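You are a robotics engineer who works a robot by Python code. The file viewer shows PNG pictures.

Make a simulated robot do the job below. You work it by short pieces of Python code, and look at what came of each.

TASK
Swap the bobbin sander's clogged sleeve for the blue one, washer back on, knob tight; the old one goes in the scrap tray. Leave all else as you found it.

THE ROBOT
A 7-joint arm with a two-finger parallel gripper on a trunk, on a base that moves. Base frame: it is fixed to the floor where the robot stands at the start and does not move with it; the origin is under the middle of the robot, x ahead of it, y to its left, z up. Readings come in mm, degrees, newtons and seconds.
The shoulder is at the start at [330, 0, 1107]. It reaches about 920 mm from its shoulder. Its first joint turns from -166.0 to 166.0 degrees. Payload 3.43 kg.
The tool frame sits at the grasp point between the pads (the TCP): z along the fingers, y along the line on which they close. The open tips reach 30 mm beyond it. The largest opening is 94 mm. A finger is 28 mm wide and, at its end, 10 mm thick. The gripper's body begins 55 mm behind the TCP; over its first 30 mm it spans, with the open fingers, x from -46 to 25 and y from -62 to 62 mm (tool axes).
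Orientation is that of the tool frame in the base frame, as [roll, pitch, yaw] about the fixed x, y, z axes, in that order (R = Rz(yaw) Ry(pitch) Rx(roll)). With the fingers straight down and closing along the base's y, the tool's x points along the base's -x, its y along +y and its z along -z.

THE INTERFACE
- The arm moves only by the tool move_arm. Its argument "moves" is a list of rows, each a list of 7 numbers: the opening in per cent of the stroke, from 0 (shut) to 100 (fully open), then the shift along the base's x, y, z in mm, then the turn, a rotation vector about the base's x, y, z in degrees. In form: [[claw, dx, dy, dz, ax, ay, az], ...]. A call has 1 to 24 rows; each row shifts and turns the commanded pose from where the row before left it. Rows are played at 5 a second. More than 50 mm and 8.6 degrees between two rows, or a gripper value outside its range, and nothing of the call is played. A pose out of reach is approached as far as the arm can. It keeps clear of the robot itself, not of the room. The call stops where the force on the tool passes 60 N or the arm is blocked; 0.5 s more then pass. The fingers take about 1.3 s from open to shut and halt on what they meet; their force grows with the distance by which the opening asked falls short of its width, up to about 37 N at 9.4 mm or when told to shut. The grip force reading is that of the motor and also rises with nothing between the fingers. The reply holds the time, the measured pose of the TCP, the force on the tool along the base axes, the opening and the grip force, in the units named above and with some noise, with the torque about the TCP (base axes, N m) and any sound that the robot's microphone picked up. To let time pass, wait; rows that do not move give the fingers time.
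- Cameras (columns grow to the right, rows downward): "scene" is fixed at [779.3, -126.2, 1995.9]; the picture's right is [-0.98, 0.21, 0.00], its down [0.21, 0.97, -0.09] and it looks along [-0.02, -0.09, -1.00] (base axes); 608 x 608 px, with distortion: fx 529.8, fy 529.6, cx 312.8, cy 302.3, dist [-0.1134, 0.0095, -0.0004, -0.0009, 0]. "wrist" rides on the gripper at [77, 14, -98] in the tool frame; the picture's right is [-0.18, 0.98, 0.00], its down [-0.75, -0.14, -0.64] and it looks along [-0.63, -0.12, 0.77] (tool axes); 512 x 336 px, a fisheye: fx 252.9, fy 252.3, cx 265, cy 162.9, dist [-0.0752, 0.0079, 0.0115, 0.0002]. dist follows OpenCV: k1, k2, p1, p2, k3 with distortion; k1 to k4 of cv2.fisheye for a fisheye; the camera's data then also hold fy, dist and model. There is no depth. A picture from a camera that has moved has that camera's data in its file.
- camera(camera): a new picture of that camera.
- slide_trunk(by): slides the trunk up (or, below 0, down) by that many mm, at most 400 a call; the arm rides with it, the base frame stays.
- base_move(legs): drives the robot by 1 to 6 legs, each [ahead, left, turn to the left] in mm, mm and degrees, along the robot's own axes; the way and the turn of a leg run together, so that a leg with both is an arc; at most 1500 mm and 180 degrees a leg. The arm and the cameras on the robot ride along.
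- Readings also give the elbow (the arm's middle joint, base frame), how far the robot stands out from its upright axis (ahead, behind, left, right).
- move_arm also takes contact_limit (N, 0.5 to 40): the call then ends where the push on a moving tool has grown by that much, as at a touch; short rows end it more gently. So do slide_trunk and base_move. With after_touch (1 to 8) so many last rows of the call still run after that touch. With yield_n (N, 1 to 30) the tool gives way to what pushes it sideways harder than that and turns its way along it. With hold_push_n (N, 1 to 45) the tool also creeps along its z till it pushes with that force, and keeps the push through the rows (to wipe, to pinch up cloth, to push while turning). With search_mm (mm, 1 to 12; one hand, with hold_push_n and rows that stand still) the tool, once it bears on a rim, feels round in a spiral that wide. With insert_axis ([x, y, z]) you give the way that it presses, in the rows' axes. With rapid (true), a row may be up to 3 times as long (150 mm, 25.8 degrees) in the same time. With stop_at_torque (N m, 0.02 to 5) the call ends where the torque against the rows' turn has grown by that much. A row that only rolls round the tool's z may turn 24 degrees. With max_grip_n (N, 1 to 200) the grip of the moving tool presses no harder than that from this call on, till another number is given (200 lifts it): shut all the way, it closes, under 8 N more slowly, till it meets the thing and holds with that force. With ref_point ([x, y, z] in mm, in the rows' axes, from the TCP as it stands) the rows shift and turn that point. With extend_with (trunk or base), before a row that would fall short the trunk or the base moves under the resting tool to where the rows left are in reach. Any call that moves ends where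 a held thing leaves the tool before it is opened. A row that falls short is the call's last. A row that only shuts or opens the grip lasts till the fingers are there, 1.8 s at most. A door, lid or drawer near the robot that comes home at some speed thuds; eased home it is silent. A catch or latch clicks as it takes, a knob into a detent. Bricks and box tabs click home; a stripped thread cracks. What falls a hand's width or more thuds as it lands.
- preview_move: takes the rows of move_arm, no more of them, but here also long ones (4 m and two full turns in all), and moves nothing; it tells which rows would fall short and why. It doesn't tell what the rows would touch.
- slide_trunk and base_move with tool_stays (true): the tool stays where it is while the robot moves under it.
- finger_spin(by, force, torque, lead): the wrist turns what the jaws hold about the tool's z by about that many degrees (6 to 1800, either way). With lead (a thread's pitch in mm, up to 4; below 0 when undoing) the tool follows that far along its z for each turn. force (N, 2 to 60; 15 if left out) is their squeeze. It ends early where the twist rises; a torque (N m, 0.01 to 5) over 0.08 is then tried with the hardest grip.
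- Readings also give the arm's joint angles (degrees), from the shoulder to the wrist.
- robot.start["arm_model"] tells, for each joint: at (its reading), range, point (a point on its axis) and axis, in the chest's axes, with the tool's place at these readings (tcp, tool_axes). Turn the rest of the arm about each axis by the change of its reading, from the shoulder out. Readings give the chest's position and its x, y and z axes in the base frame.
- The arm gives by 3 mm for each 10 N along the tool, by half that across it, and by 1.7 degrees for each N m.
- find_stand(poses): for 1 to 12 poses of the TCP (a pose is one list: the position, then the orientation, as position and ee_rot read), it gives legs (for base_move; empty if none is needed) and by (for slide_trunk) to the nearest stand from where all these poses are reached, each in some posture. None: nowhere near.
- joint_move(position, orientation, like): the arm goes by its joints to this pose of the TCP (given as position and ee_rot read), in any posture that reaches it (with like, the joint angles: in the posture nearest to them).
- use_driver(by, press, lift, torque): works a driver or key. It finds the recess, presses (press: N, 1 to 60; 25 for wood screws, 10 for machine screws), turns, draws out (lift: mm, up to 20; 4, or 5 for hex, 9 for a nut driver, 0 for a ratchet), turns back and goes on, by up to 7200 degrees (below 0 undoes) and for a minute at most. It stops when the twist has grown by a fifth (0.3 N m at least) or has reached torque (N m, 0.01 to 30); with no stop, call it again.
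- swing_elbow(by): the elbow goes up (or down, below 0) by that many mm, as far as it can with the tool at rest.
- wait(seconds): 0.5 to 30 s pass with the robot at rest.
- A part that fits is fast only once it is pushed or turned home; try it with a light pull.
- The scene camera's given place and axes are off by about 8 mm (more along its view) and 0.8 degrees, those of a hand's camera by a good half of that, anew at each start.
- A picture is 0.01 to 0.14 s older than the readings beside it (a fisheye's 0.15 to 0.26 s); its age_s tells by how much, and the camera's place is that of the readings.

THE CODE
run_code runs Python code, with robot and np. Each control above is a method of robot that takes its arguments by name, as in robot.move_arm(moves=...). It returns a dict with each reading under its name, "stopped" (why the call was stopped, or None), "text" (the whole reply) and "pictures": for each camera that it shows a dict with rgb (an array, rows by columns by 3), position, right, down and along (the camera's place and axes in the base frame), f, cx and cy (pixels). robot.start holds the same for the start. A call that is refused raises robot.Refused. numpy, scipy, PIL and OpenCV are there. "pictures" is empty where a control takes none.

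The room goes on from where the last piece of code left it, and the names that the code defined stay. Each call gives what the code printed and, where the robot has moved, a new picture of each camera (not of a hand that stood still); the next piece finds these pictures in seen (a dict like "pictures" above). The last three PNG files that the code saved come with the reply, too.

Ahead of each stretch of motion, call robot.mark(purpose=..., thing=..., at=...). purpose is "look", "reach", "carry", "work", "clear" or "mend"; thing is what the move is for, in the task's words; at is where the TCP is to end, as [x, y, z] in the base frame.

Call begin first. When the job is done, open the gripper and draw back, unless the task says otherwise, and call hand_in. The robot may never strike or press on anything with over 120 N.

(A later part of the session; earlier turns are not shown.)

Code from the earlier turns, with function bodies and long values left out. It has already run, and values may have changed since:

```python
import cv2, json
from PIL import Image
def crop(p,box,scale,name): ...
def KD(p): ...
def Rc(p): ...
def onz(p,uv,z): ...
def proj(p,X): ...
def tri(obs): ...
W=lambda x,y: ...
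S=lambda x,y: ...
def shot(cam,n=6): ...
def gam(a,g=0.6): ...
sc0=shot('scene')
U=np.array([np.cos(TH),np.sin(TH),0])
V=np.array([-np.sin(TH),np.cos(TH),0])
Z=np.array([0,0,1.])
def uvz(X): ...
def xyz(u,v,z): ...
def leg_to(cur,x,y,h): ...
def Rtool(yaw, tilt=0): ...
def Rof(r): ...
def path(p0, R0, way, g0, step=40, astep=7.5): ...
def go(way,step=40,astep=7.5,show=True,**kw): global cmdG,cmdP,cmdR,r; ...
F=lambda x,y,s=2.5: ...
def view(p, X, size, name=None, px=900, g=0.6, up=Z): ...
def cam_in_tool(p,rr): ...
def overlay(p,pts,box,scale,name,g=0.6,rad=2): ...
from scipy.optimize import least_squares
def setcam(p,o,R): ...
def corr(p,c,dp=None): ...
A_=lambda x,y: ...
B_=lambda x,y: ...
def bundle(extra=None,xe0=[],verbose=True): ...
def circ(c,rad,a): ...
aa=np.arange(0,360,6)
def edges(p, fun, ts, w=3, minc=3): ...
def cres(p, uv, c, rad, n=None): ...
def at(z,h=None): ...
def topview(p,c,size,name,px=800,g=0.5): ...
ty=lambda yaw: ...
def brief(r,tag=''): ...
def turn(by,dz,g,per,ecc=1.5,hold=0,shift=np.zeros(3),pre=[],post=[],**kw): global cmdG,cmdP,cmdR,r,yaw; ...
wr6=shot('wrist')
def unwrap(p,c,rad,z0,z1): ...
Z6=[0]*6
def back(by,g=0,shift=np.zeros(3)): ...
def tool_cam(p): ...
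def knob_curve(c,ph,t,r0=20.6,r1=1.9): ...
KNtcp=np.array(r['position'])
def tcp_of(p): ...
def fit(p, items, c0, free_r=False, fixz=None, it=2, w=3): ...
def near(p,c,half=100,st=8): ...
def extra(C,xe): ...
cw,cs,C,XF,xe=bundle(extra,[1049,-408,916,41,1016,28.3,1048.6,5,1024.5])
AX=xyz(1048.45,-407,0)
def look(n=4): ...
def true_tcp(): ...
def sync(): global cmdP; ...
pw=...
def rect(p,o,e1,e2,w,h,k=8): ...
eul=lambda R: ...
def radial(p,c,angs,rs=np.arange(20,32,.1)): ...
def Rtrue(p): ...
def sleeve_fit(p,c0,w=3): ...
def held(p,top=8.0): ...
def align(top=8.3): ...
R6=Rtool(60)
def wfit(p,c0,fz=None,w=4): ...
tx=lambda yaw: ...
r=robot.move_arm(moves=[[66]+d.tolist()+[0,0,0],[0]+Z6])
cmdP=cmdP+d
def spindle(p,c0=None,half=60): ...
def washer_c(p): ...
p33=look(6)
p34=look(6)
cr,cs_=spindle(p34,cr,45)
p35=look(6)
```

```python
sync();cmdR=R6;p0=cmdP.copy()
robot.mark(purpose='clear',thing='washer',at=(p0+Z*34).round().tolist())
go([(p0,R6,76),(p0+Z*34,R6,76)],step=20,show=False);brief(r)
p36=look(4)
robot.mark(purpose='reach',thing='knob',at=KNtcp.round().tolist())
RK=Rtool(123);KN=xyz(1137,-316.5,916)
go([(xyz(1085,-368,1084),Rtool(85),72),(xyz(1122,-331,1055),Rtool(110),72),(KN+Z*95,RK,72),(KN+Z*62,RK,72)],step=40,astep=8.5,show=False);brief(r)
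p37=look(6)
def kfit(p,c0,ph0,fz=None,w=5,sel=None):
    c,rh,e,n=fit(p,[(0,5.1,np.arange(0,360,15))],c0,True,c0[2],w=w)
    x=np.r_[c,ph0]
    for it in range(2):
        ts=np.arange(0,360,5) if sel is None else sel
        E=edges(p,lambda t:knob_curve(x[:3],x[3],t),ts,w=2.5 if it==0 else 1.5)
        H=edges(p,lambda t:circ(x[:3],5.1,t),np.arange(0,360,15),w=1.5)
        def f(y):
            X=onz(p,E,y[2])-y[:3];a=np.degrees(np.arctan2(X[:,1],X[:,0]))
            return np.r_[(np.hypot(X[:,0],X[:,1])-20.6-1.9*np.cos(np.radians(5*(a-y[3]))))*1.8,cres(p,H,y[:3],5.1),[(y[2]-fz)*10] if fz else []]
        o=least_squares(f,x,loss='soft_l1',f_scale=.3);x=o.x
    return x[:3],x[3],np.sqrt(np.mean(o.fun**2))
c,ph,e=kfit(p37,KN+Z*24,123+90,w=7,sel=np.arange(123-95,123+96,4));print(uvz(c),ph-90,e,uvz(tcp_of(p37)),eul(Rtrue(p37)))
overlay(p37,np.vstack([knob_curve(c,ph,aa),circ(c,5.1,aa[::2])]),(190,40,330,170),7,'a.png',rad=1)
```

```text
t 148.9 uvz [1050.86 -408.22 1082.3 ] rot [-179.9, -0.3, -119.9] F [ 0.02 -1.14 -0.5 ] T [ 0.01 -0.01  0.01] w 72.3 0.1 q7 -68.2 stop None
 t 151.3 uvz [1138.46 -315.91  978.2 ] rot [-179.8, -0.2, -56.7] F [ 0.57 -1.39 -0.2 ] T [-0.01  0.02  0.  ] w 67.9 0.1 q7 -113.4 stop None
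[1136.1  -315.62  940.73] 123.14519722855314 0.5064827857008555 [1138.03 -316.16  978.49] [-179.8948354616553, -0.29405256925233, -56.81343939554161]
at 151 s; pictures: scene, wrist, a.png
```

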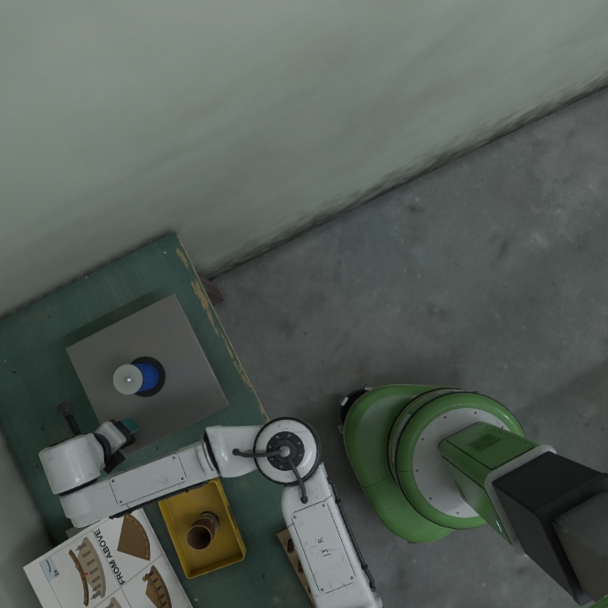

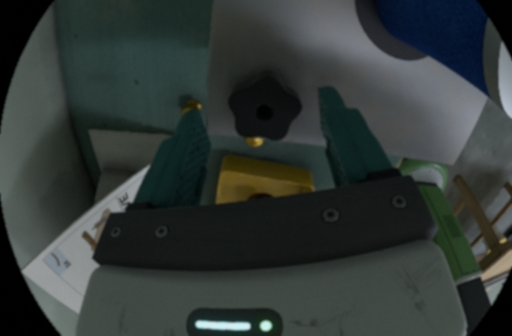

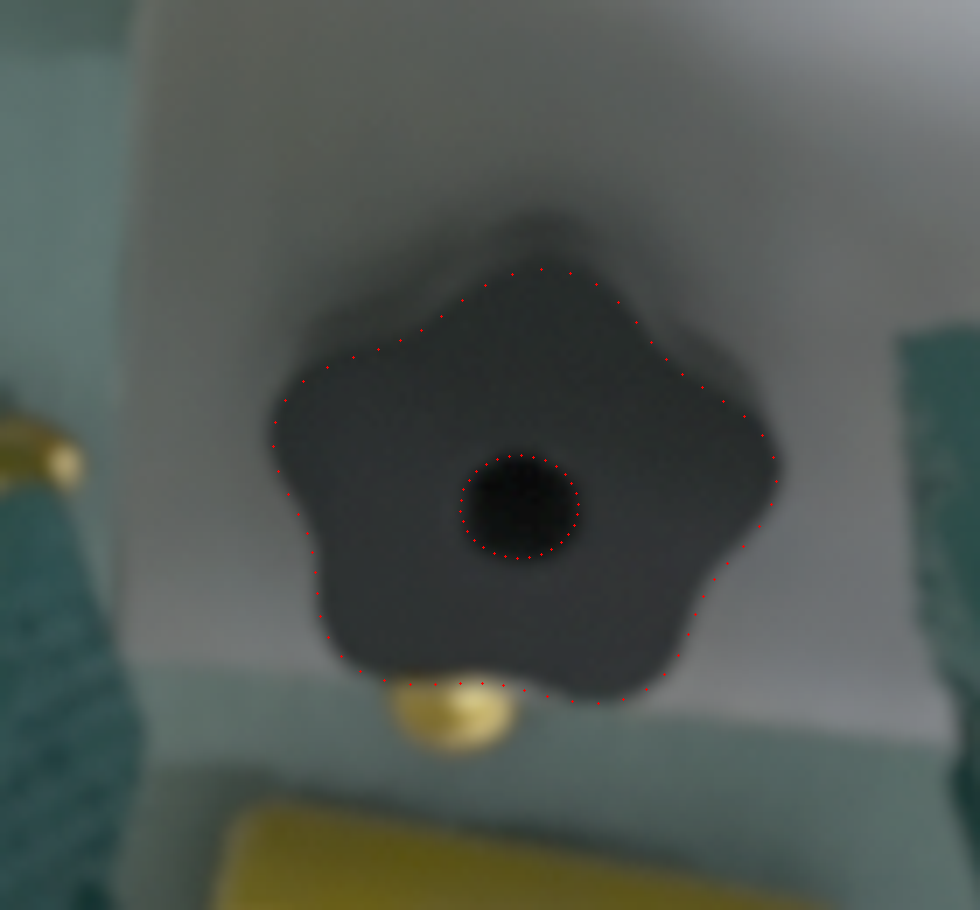

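```python
sync();P=at(952.5,c)+1.7*ty(123)
go([(P+Z*10,RK,64),(P,RK,60)],step=20,show=False);brief(r)
p38=look(4);selh=np.arange(-60,61,4)
ck,ph,e=kfit(tool_cam(p38),np.array([0,-1.7,-12]),90,w=7,sel=selh);print(ck,ph,e)
d=ck[0]*tx(123)+(ck[1]+1.9)*ty(123)
if np.linalg.norm(d)<4:
    d*=.8
    r=robot.move_arm(moves=[[52]+d.tolist()+[0,0,0],[0]+Z6]);cmdP=cmdP+d;brief(r,'grip')
    p39=look(4);print(kfit(tool_cam(p39),np.array([0,-1.9,-12]),90,sel=selh))
    if 39<r['width']<43:
        sync();robot.mark(purpose='carry',thing='knob',at=(AX+Z*1072).round().tolist())
        PK=AX+1.9*ty(123)
        go([(cmdP+Z*12,RK,0),(xyz(1132,-322,1035),RK,0),(xyz(1112,-343,1082),RK,0),(xyz(1070,-386,1090),RK,0),(PK+Z*1086,RK,0),(PK+Z*1081,RK,0)],step=35,show=False);brief(r)
        def kalign():
            p=look(8);ck,ph,e=kfit(tool_cam(p),np.array([0,-1.9,-12]),90,sel=selh)
            kc=tcp_of(p)+Rtrue(p).apply([-ck[0],ck[1],-ck[2]+24])
            cr,rad,rms,n=fit(p,[(0,41.5,near(p,AX,85))],AX+Z*915.3,True,915.3,w=5)
            cw_,rs,rms2,n=fit(p,[(0,28,near(p,AX,55,5))],at(1024,cr),False,1024,w=1.5)
            print('knob',ck,round(ph,1),'bottom',uvz(kc),'ring',uvz(cr),rad,'err ring',uvz(cr-kc)[:2],'err washer',uvz(cw_-kc)[:2],round(rms2,2),np.round(eul(Rtrue(p)),2))
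            return p,cr,cw_,kc
        p40,cr,cw_,kc=kalign()
        overlay(p40,np.vstack([circ(cr,41.5,aa),circ(cw_,28,aa)]),(180,10,340,170),6,'a.png',rad=1)
for w_ in (wr6,):
    pp=corr(w_,cw);ck,ph,e=kfit(tool_cam(pp),np.array([0,-1.9,-12]),90,sel=selh);k_=tcp_of(pp)+Rtrue(pp).apply([-ck[0],ck[1],-ck[2]+24])
    c1=fit(pp,[(0,41.5,near(pp,AX,85))],AX+Z*915.3,True,915.3,w=5)[0];c2=fit(pp,[(0,28,near(pp,AX,55,5))],at(1024,c1),False,1024,w=1.5)[0];print('ref on stud',ck,uvz(k_),uvz(c1-k_),uvz(c2-k_))
```

```text
t 152.3 uvz [1133.47 -318.44  950.1 ] rot [-179.8, -0.2, -56.7] F [-0.27  0.17  0.3 ] T [ 0.01 -0.01 -0.01] w 56.7 0.2 q7 -114.0 stop None
[  1.09  -2.48 -12.19] 91.61875063947566 0.6528002438809459
grip t 154.1 uvz [1135.39 -315.01  951.2 ] rot [-179.8, -0.2, -56.9] F [-0.36  1.02  1.7 ] T [-0.01 -0.01  0.03] w 40.8 37.6 q7 -113.8 stop None
(array([  0.76,  -2.03, -12.67]), np.float64(90.79771514144178), np.float64(0.6693703199819667))
 t 156.7 uvz [1047.46 -408.58 1077.5 ] rot [-179.8, -0.2, -56.9] F [ 0.48 -0.95 -0.3 ] T [-0.01 -0.03 -0.01] w 40.8 36.2 q7 -131.5 stop None
knob [ -0.17  -1.95 -11.2 ] 90.9 bottom [1049.3  -408.14 1043.76] ring [1050.   -407.62  915.3 ] [41.46] err ring [0.7  0.52] err washer [0.74 0.23] 0.32 [-179.8    -0.27  -56.73]
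ref on stud [-1.27 -2.21 -9.28] [1051.49 -407.35 1027.69] [  -1.59    0.12 -112.39] [-1.23 -0.07 -3.69]
at 157 s; pictures: scene, wrist, a.png
```

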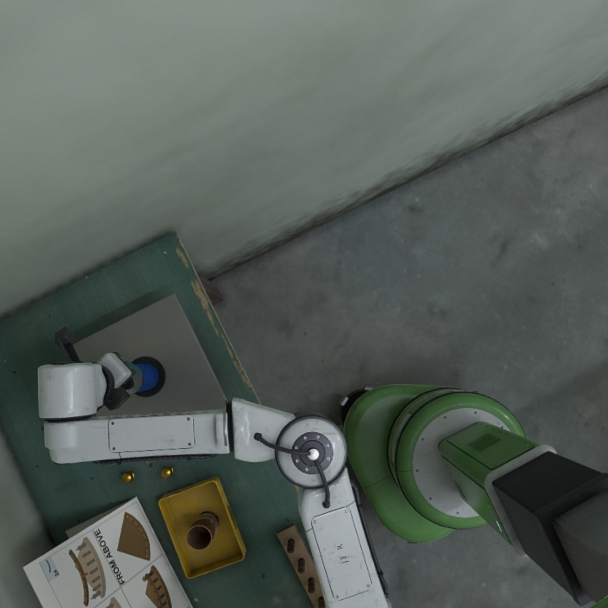

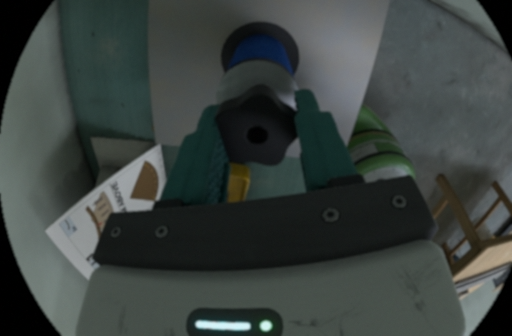

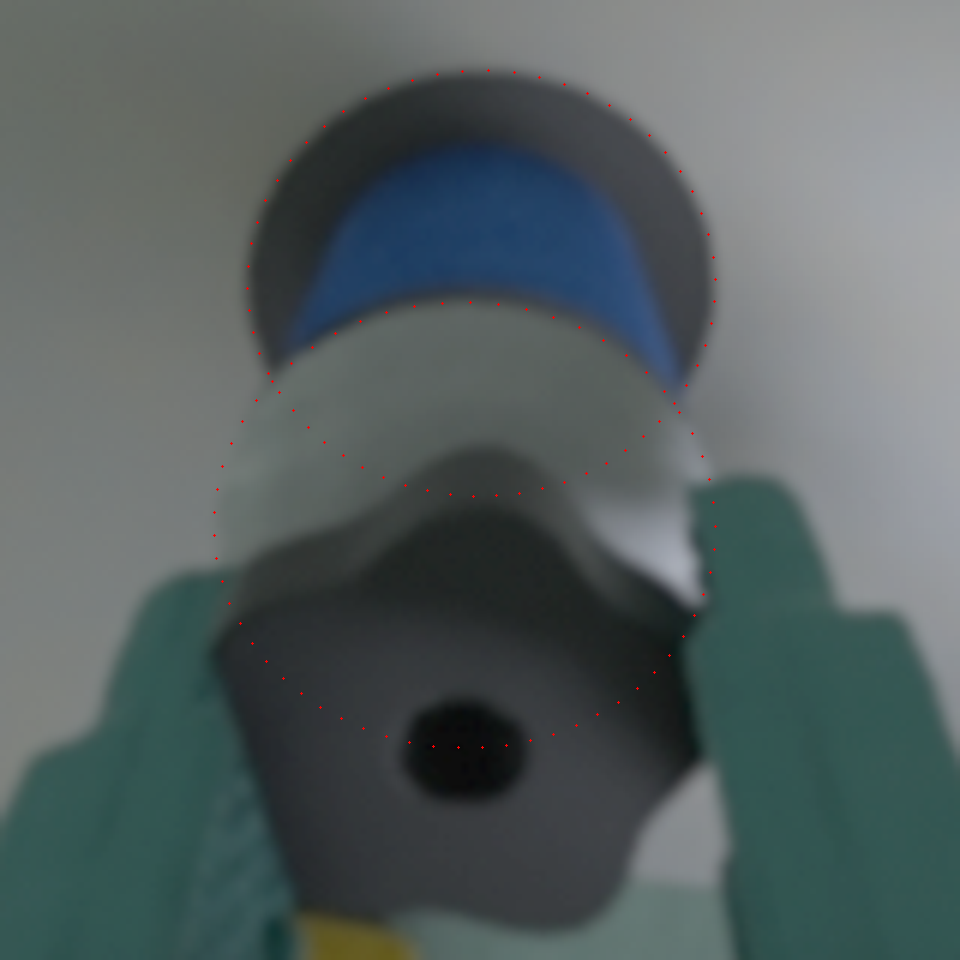

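```python
go([(cmdP+.4*U+.2*V-1.2*Z,RK,0),(cmdP+.4*U+.2*V-15*Z,RK,0)],step=1.2,show=False,contact_limit=6);brief(r);print(uvz(true_tcp()))
p41,cr,cw_,kc=kalign()
s41=corr(shot('scene',6),cs);view(s41,AX+Z*1035,100,'b.png',up=U,g=.5);
```

```text
t 160.3 uvz [1047.29 -409.67 1065.  ] rot [-179.8, -0.2, -56.9] F [-0.61 -0.77 -1.4 ] T [-0.01 -0.02  0.01] w 40.8 36.6 q7 -131.6 stop stopped in row 14: the force on the tool changed by as much as was asked; the commanded pose now lies on the row's line, as far along as the tool got
   >> stopped in row 14: the force on the tool changed by as much as was asked; the commanded pose now lies on the row's line, as far along as the tool got
[1047.09 -407.37 1067.58]
knob [ -0.11  -1.89 -11.47] 89.8 bottom [1049.04 -406.97 1032.12] ring [1048.95 -405.84  915.3 ] [41.6] err ring [-0.09  1.13] err washer [0.12 0.73] 0.41 [-179.86   -0.23  -56.82]
at 160 s; pictures: scene, wrist, b.png
```

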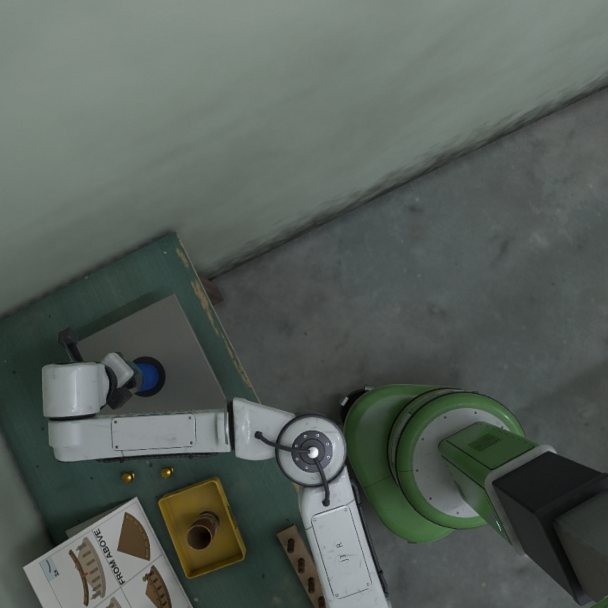

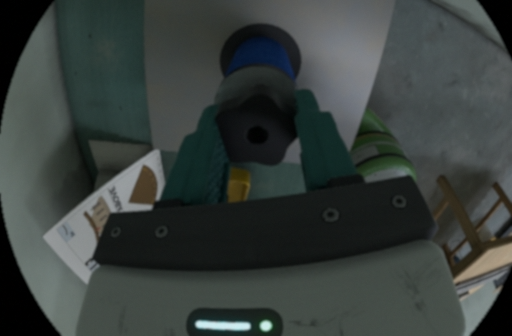

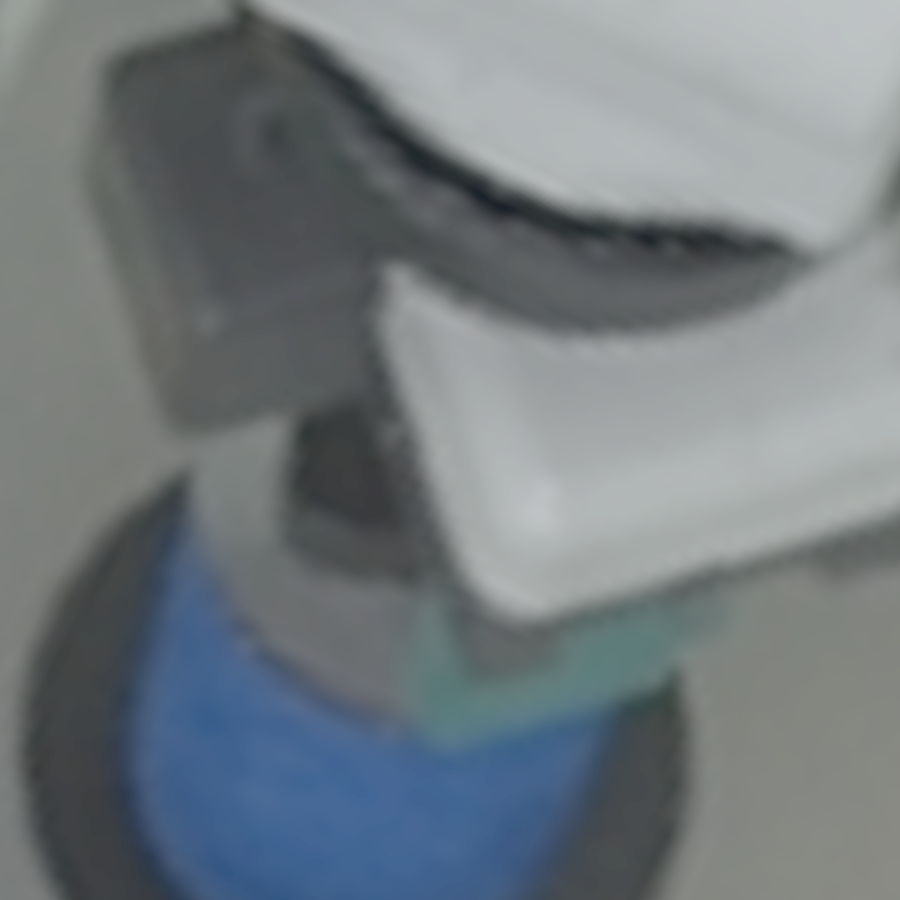

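```python
robot.mark(purpose='work',thing='knob',at=(AX+Z*1060).round().tolist())
sync();cmdR=RK;yaw=123.
turn(-288,-1.6,0,16,ecc=1.9,hold=2,pre=[[0]+(0.5*V-1.5*Z).tolist()+[0,0,0]],stop_at_torque=0.3);brief(r,'on1');print(yaw)
p42,cr,cw_,kc=kalign()
```

```text
on1 t 164.6 uvz [1048.41 -408.93 1065.  ] rot [-179.8, -0.3, 15.0] F [ 1.37 -5.1   3.5 ] T [0.04 0.02 0.04] w 40.8 37.1 q7 155.5 stop None
   >> mean force: [2.93, -3.97, 2.54]
-165.0
knob [  1.47  -2.09 -13.33] 89.7 bottom [1047.53 -408.16 1027.84] ring [1048.23 -408.01  915.3 ] [41.48] err ring [0.7  0.14] err washer [ 1.11 -0.18] 0.4 [-179.85   -0.24   14.97]
at 165 s; pictures: scene, wrist
```

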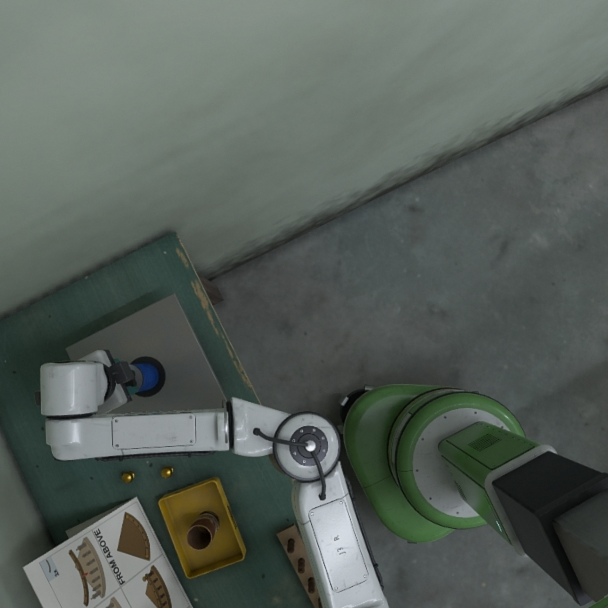

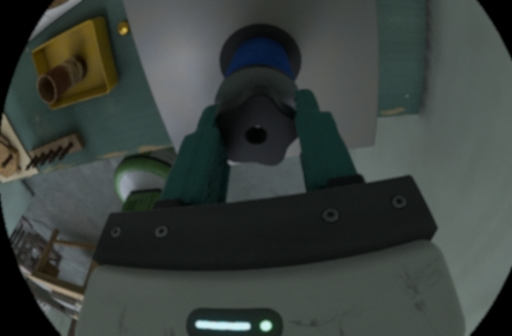

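```python
non=1
for i in range(3):
    back(288,shift=(0.6*Z-0.5*V+0.2*U) if i==0 else 0.4*Z)
    turn(-288,-2.0,0,24,ecc=1.9,hold=2,stop_at_torque=0.3);non+=1;brief(r,'on%d'%non);print(yaw,uvz(true_tcp()))
    if r['stopped'] or abs(r['mean force'][2])>9: break
p43,cr,cw_,kc=kalign()
overlay(p43,[],(180,10,340,180),6,'a.png',g=.5)
```

```text
regrip t 170.7 uvz [1047.07 -408.89 1062.2 ] rot [-179.9, 0.0, -56.9] F [ 1.38 -0.25 -0.8 ] T [ 0.24  0.44 -0.04] w 40.8 37.3 q7 -131.9 stop None
on2 t 173.6 uvz [1049.37 -410.   1061.7 ] rot [179.7, -0.3, 15.0] F [ 2.05 -1.67  2.2 ] T [0.06 0.03 0.04] w 40.8 36.3 q7 155.1 stop None
   >> mean force: [1.26, 0.25, 2.47]
-165.0 [1049.66 -409.66 1062.1 ]
regrip t 178.3 uvz [1047.11 -410.35 1059.2 ] rot [-179.9, 0.0, -56.7] F [-0.72  0.81  0.6 ] T [0.04 0.02 0.07] w 40.8 37.1 q7 -132.1 stop None
on3 t 181.2 uvz [1050.22 -410.32 1059.2 ] rot [-179.9, -0.1, 15.1] F [-1.15  1.54  4.5 ] T [ 0.01 -0.    0.01] w 40.8 36.6 q7 154.9 stop None
   >> mean force: [-2.1, 2.35, 4.72]
-165.0 [1050.77 -409.84 1059.94]
regrip t 186.2 uvz [1046.85 -410.17 1058.  ] rot [179.8, -0.4, -56.8] F [-2.69  0.39 -0.2 ] T [-0.04  0.05  0.04] w 40.8 37.1 q7 -131.9 stop None
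on4 t 189.1 uvz [1050.48 -410.49 1057.  ] rot [180.0, -0.4, 15.1] F [ 1.46 -1.93  2.6 ] T [-0.01 -0.02  0.05] w 40.8 36.6 q7 154.9 stop None
   >> mean force: [1.73, -0.57, 2.58]
-165.0 [1050.74 -409.45 1058.44]
knob [ 1.07 -1.91 -6.66] 89.6 bottom [1049.81 -407.57 1027.77] ring [1048.13 -407.12  915.3 ] [41.52] err ring [-1.68  0.45] err washer [-1.3   0.31] 0.2 [179.96  -0.3   15.1 ]
at 189 s; pictures: scene, wrist, a.png
```

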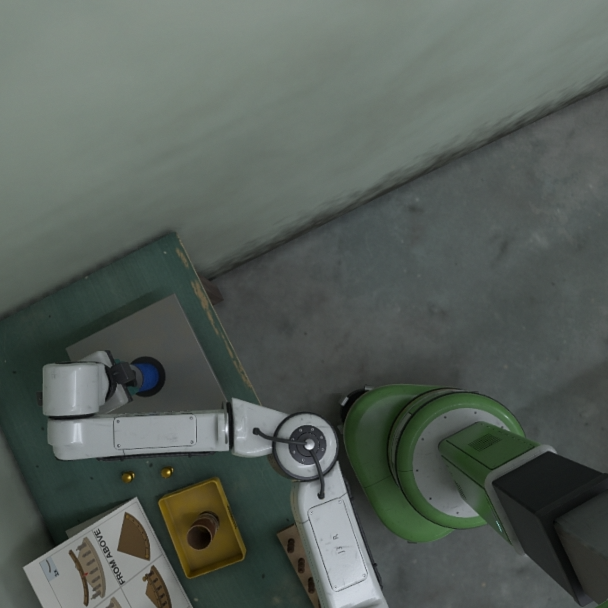

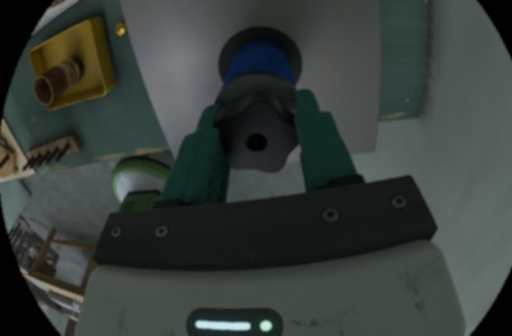

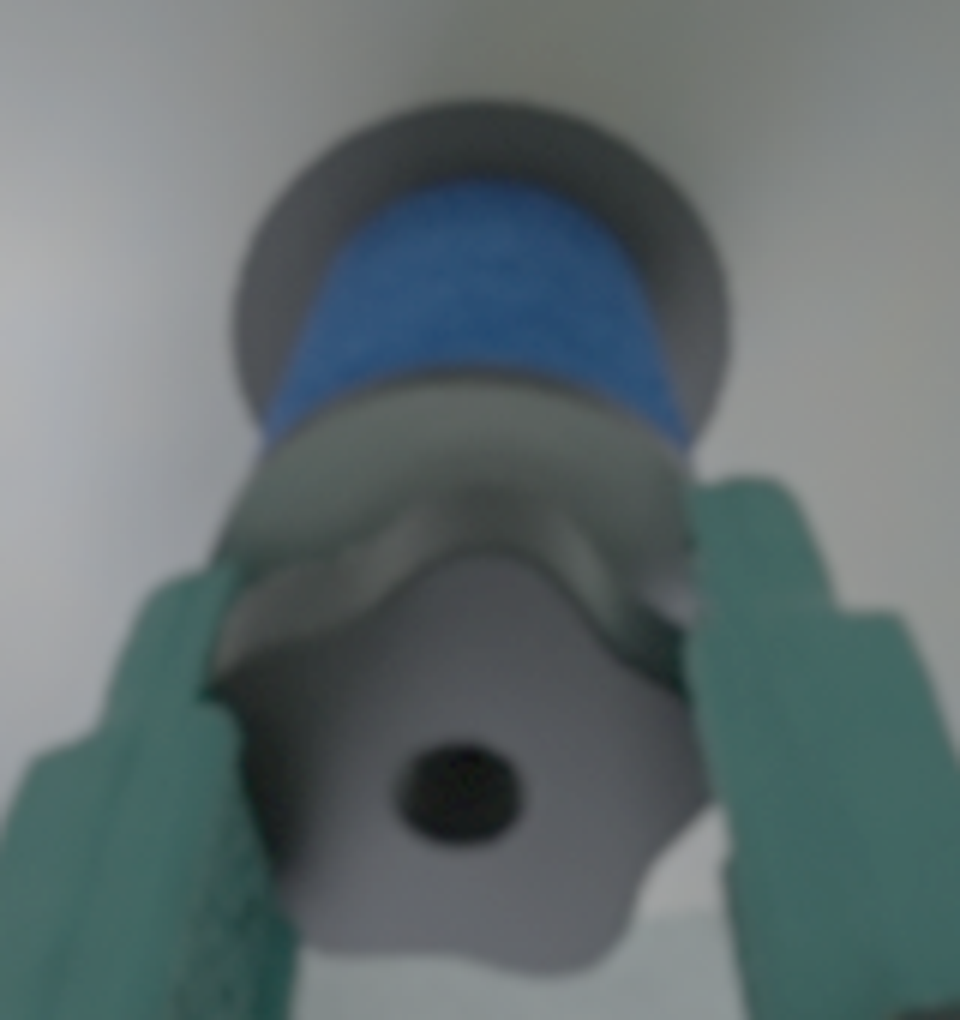

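```python
for i in range(2):
    back(288,shift=3.2*Z if i==0 else 0.2*Z)
    turn(-288,-1.3,0,16,ecc=1.9,hold=2,stop_at_torque=0.3);non+=1;brief(r,'on%d'%non);print(yaw,uvz(true_tcp()))
    p44,cr,cw_,kc=kalign()
    if r['stopped'] or abs(r['mean force'][2])>9: break
overlay(p44,[],(180,10,340,180),6,'a.png',g=.5)
```

```text
regrip t 194.2 uvz [1046.85 -412.14 1058.3 ] rot [179.9, 0.0, -56.9] F [-4.23 -1.18  0.9 ] T [ 0.03 -0.03 -0.03] w 40.8 36.6 q7 -132.0 stop None
on5 t 198.3 uvz [1051.06 -410.64 1055.9 ] rot [180.0, -0.5, 15.5] F [0.2  3.15 0.5 ] T [-0.22 -0.22  0.06] w 40.8 36.6 q7 154.7 stop None
   >> mean force: [-0.34, 2.94, 0.84]
-165.0 [1052.05 -409.78 1058.37]
knob [ 1.59 -2.05 -7.78] 90.4 bottom [1050.62 -407.78 1026.58] ring [1048.89 -407.17  915.3 ] [41.52] err ring [-1.73  0.61] err washer [-1.44 -0.03] 0.14 [179.95  -0.36  15.62]
regrip t 203.2 uvz [1047.88 -411.78 1058.  ] rot [180.0, -0.3, -56.9] F [-3.81 -3.15  0.8 ] T [0.01 0.01 0.08] w 40.8 36.8 q7 -132.0 stop None
on6 t 204.2 uvz [1045.46 -410.74 1057.5 ] rot [179.8, -0.3, -81.0] F [ 0.88 -1.78  0.1 ] T [ 0.32  0.58 -0.17] w 40.8 36.3 q7 -107.9 stop stopped in row 3: the torque grew by the amount asked; the commanded pose is now the measured one
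   >> stopped in row 3: the torque grew by the amount asked; the commanded pose is now the measured one
99.0 [1046.07 -410.72 1058.89]
knob [  4.5   -1.8  -12.44] 89.3 bottom [1048.12 -406.59 1022.42] ring [1048.74 -407.33  915.3 ] [41.55] err ring [ 0.61 -0.74] err washer [ 0.83 -1.07] 0.35 [179.78  -0.31 -80.89]
at 204 s; pictures: scene, wrist, a.png
```

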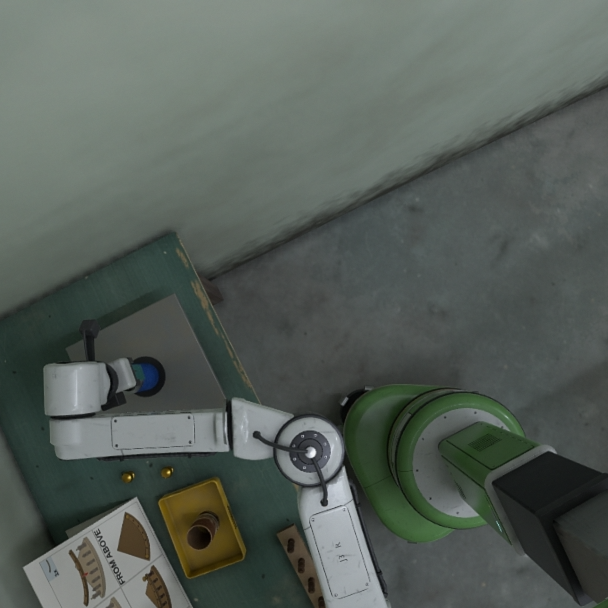

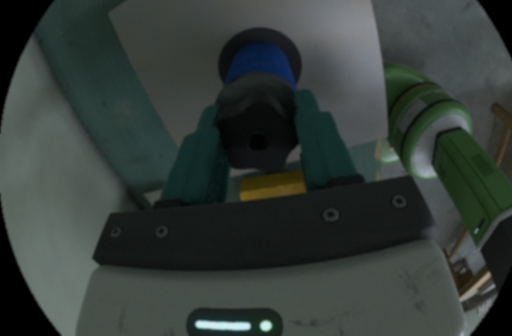

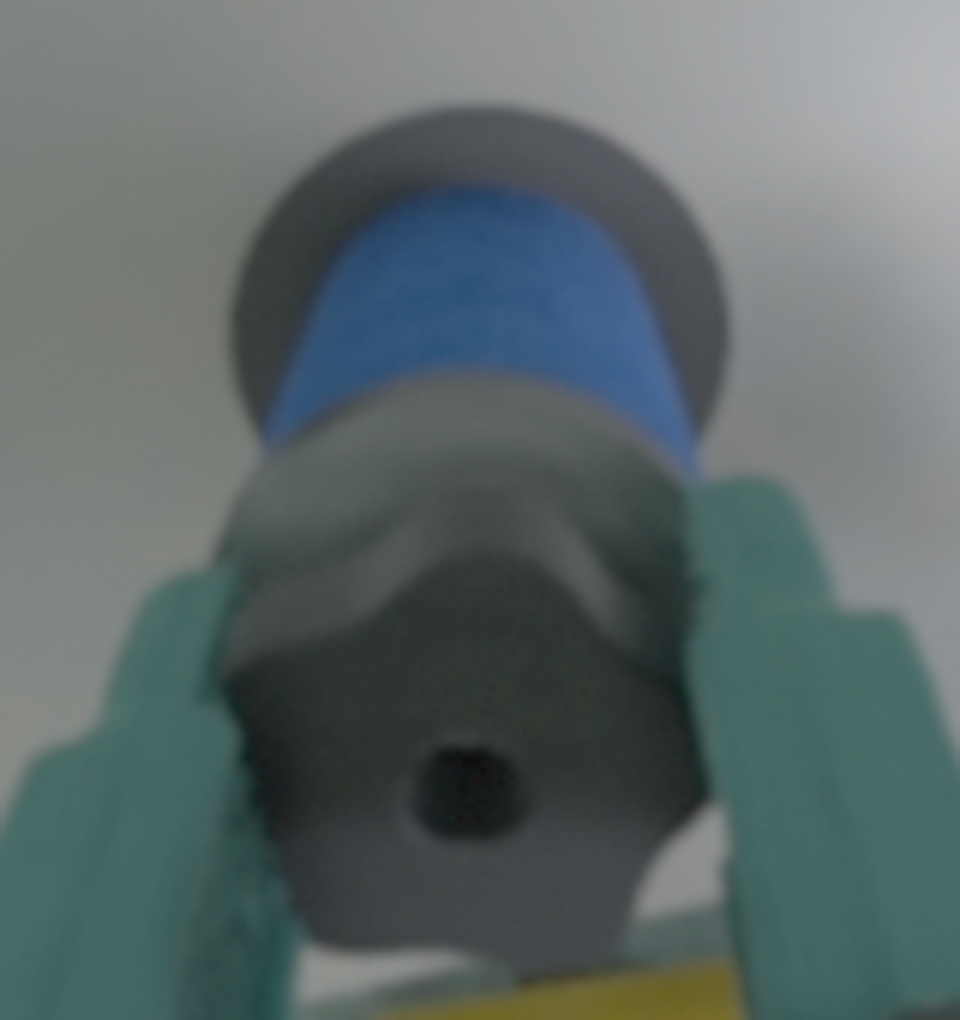

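```python
def tighten(by,per,tq):
    global r
    y=r['ee_rot'][2]-180
    ref=(3.5*tx(y)-1.9*ty(y)).tolist()
    r=robot.move_arm(moves=[[0,0,0,0,0,0,-per]]*int(by/per),ref_point=ref,stop_at_torque=tq);brief(r,'tighten')
tighten(60,3,1.0)
p45,cr,cw_,kc=kalign()
```

```text
tighten t 205.8 uvz [1045.1  -410.14 1057.4 ] rot [-180.0, -0.4, -90.0] F [-0.36  0.2   0.4 ] T [ 0.43  0.28 -0.18] w 41.0 37.0 q7 -98.8 stop stopped in row 4: the torque grew by the amount asked; the commanded pose is now the measured one
   >> stopped in row 4: the torque grew by the amount asked; the commanded pose is now the measured one
knob [  4.84  -2.1  -12.39] 91.1 bottom [1048.11 -405.93 1022.71] ring [1048.13 -407.3   915.3 ] [41.48] err ring [ 0.02 -1.37] err washer [ 0.15 -1.47] 0.35 [179.95  -0.52 -89.88]
at 206 s; pictures: scene, wrist
```

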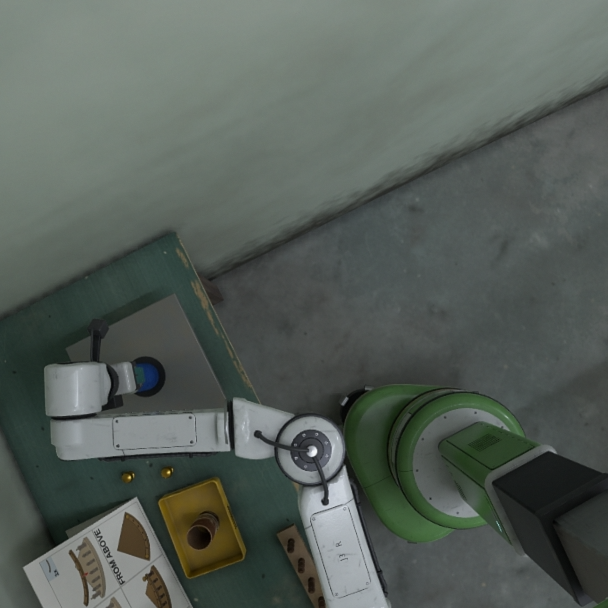

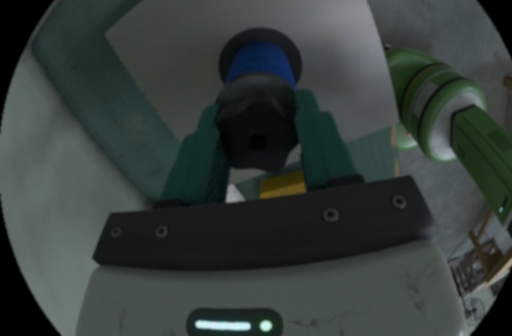

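```python
sync();cmdR=Rtool(90);p0=cmdP.copy();P=xyz(925,-415,1135)
robot.mark(purpose='clear',thing='knob',at=P.round().tolist())
go([(p0,cmdR,75),(p0+Z*36,cmdR,100),(xyz(1010,-412,1120),cmdR,100),(P,cmdR,100)],step=35,show=False);brief(r)
p46=look(8);s46=corr(shot('scene',6),cs)
view(p46,AX+Z*990,190,'a.png');
a=view(s46,AX+Z*1000,130,None,px=600,up=U)['rgb'];b=view(C['s'],AX+Z*1000,130,None,px=600,up=U)['rgb'];Image.fromarray(np.hstack([b,a])).save('b.png')
Image.fromarray(cv2.resize(gam(np.hstack([sc0['rgb'][260:,:370],s46['rgb'][260:,:370]])),None,fx=2,fy=2,interpolation=cv2.INTER_CUBIC)).save('c.png')
```

```text
t 208.8 uvz [ 925.91 -416.08 1135.8 ] rot [180.0, -0.4, -89.3] F [ 0.22 -0.37  0.1 ] T [-0.02  0.01  0.01] w 94.0 0.1 q7 -107.9 stop None
at 209 s; pictures: scene, wrist, a.png, b.png, c.png
```

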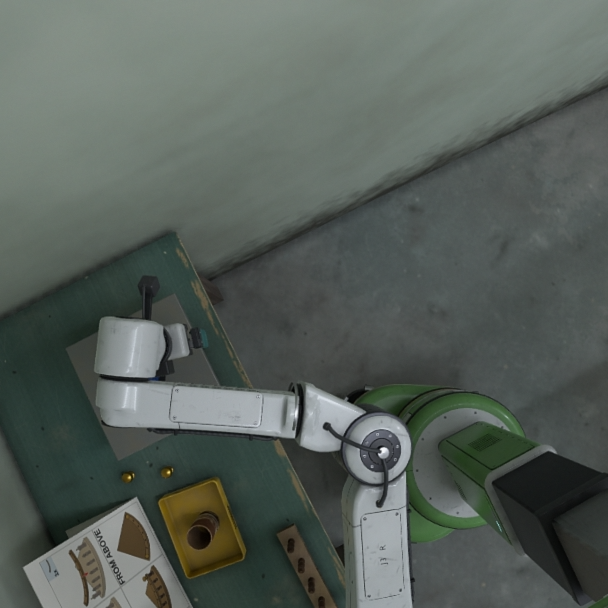

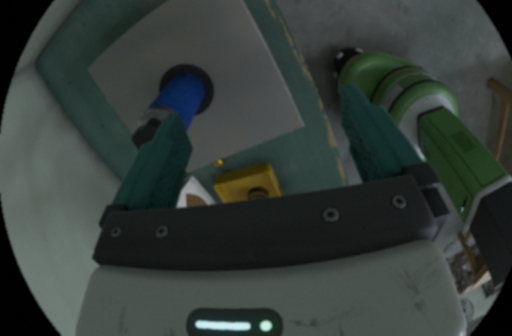

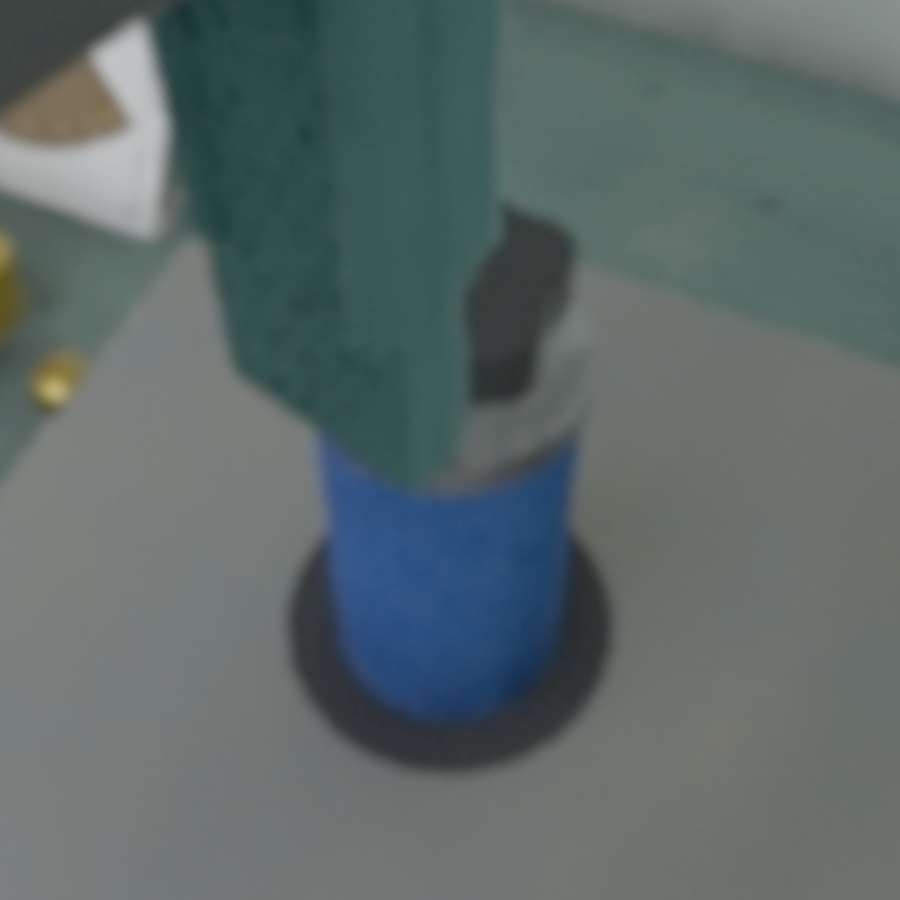

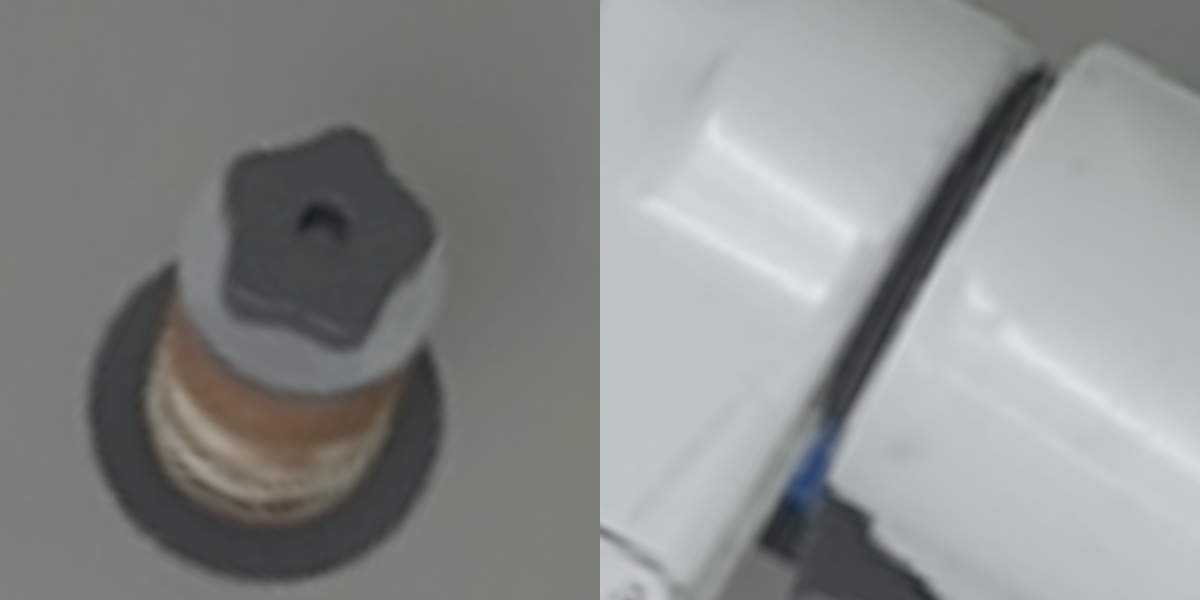

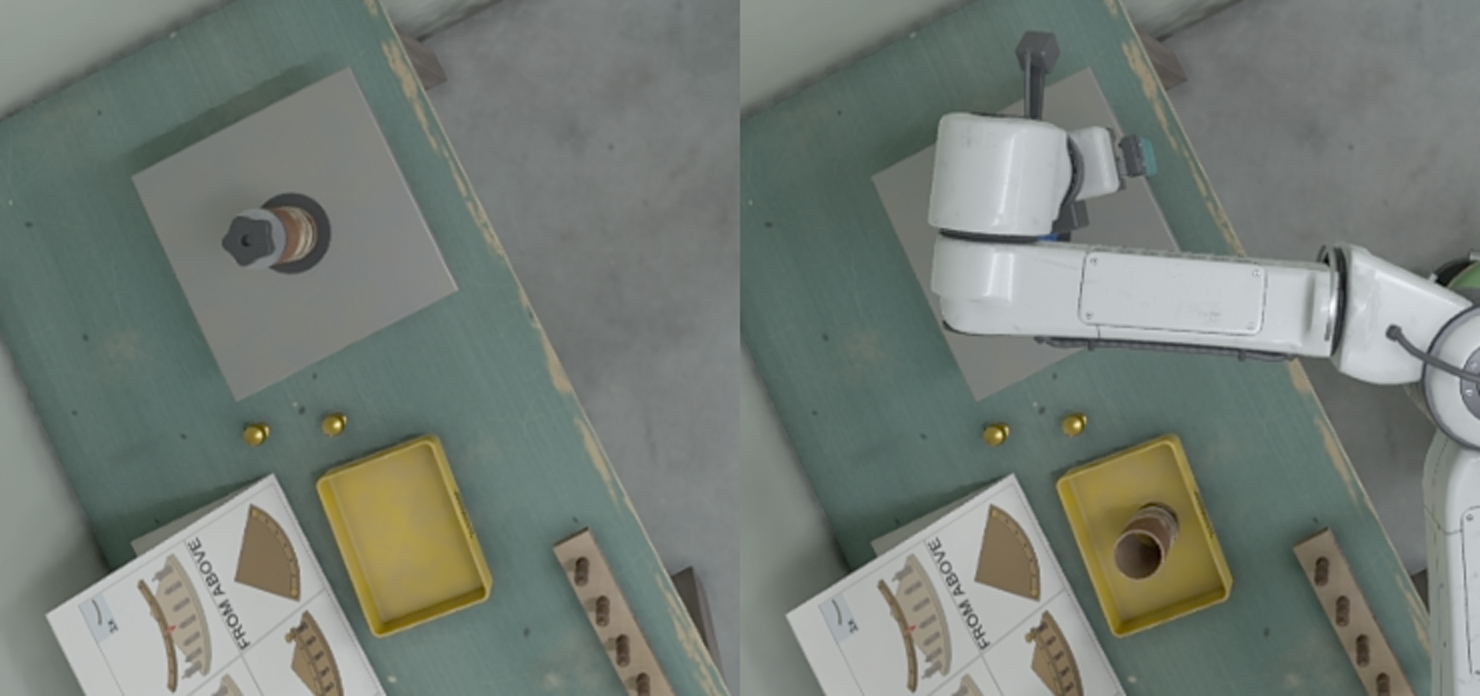

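```python
cr=fit(p46,[(0,41.5,near(p46,AX,100))],AX+Z*915.3,True,915.3,w=5)[0];print(uvz(cr))
q=view(p46,cr+Z*115,90,None,px=300,g=1)
overlay(q,np.vstack([knob_curve(at(1048.2,cr),181,np.arange(0,360,4)),circ(at(1024,cr),28,aa),circ(at(1015.8,cr),28,near(p46,AX,90,6))]),(0,0,300,300),3,'a.png',rad=1)
```

```text
[1048.09 -407.16  915.3 ]
at 209 s; pictures: a.png
```

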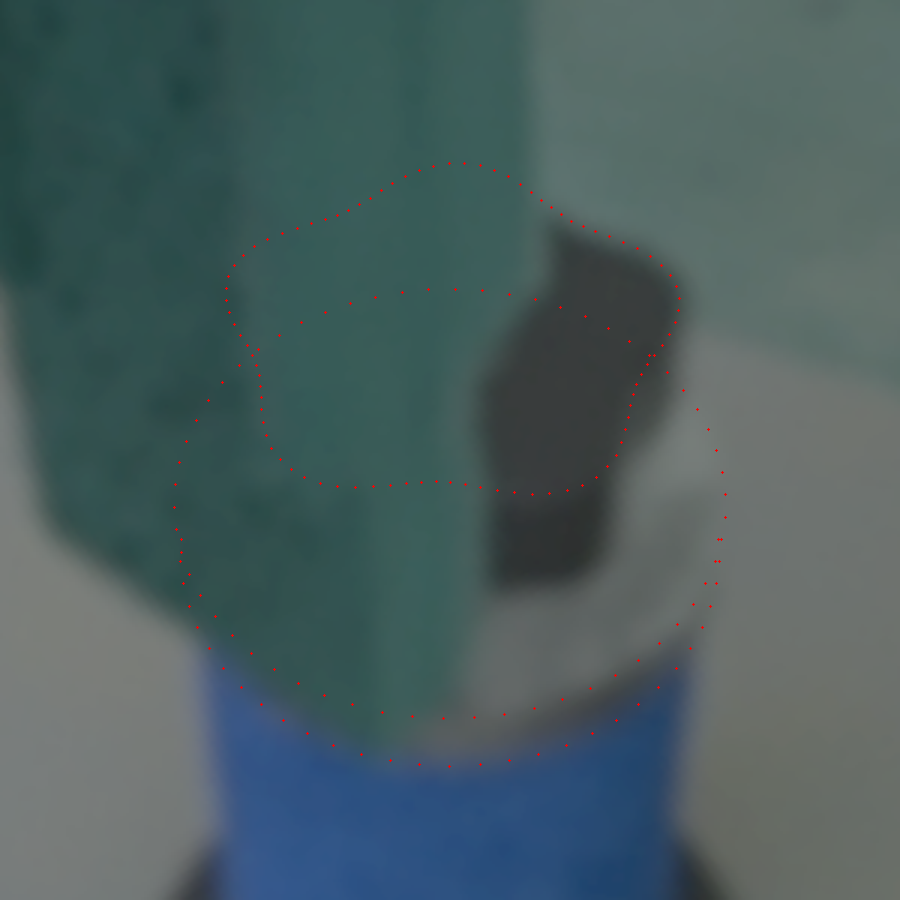

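Request:
hand_in()

```text
Handed in.
```

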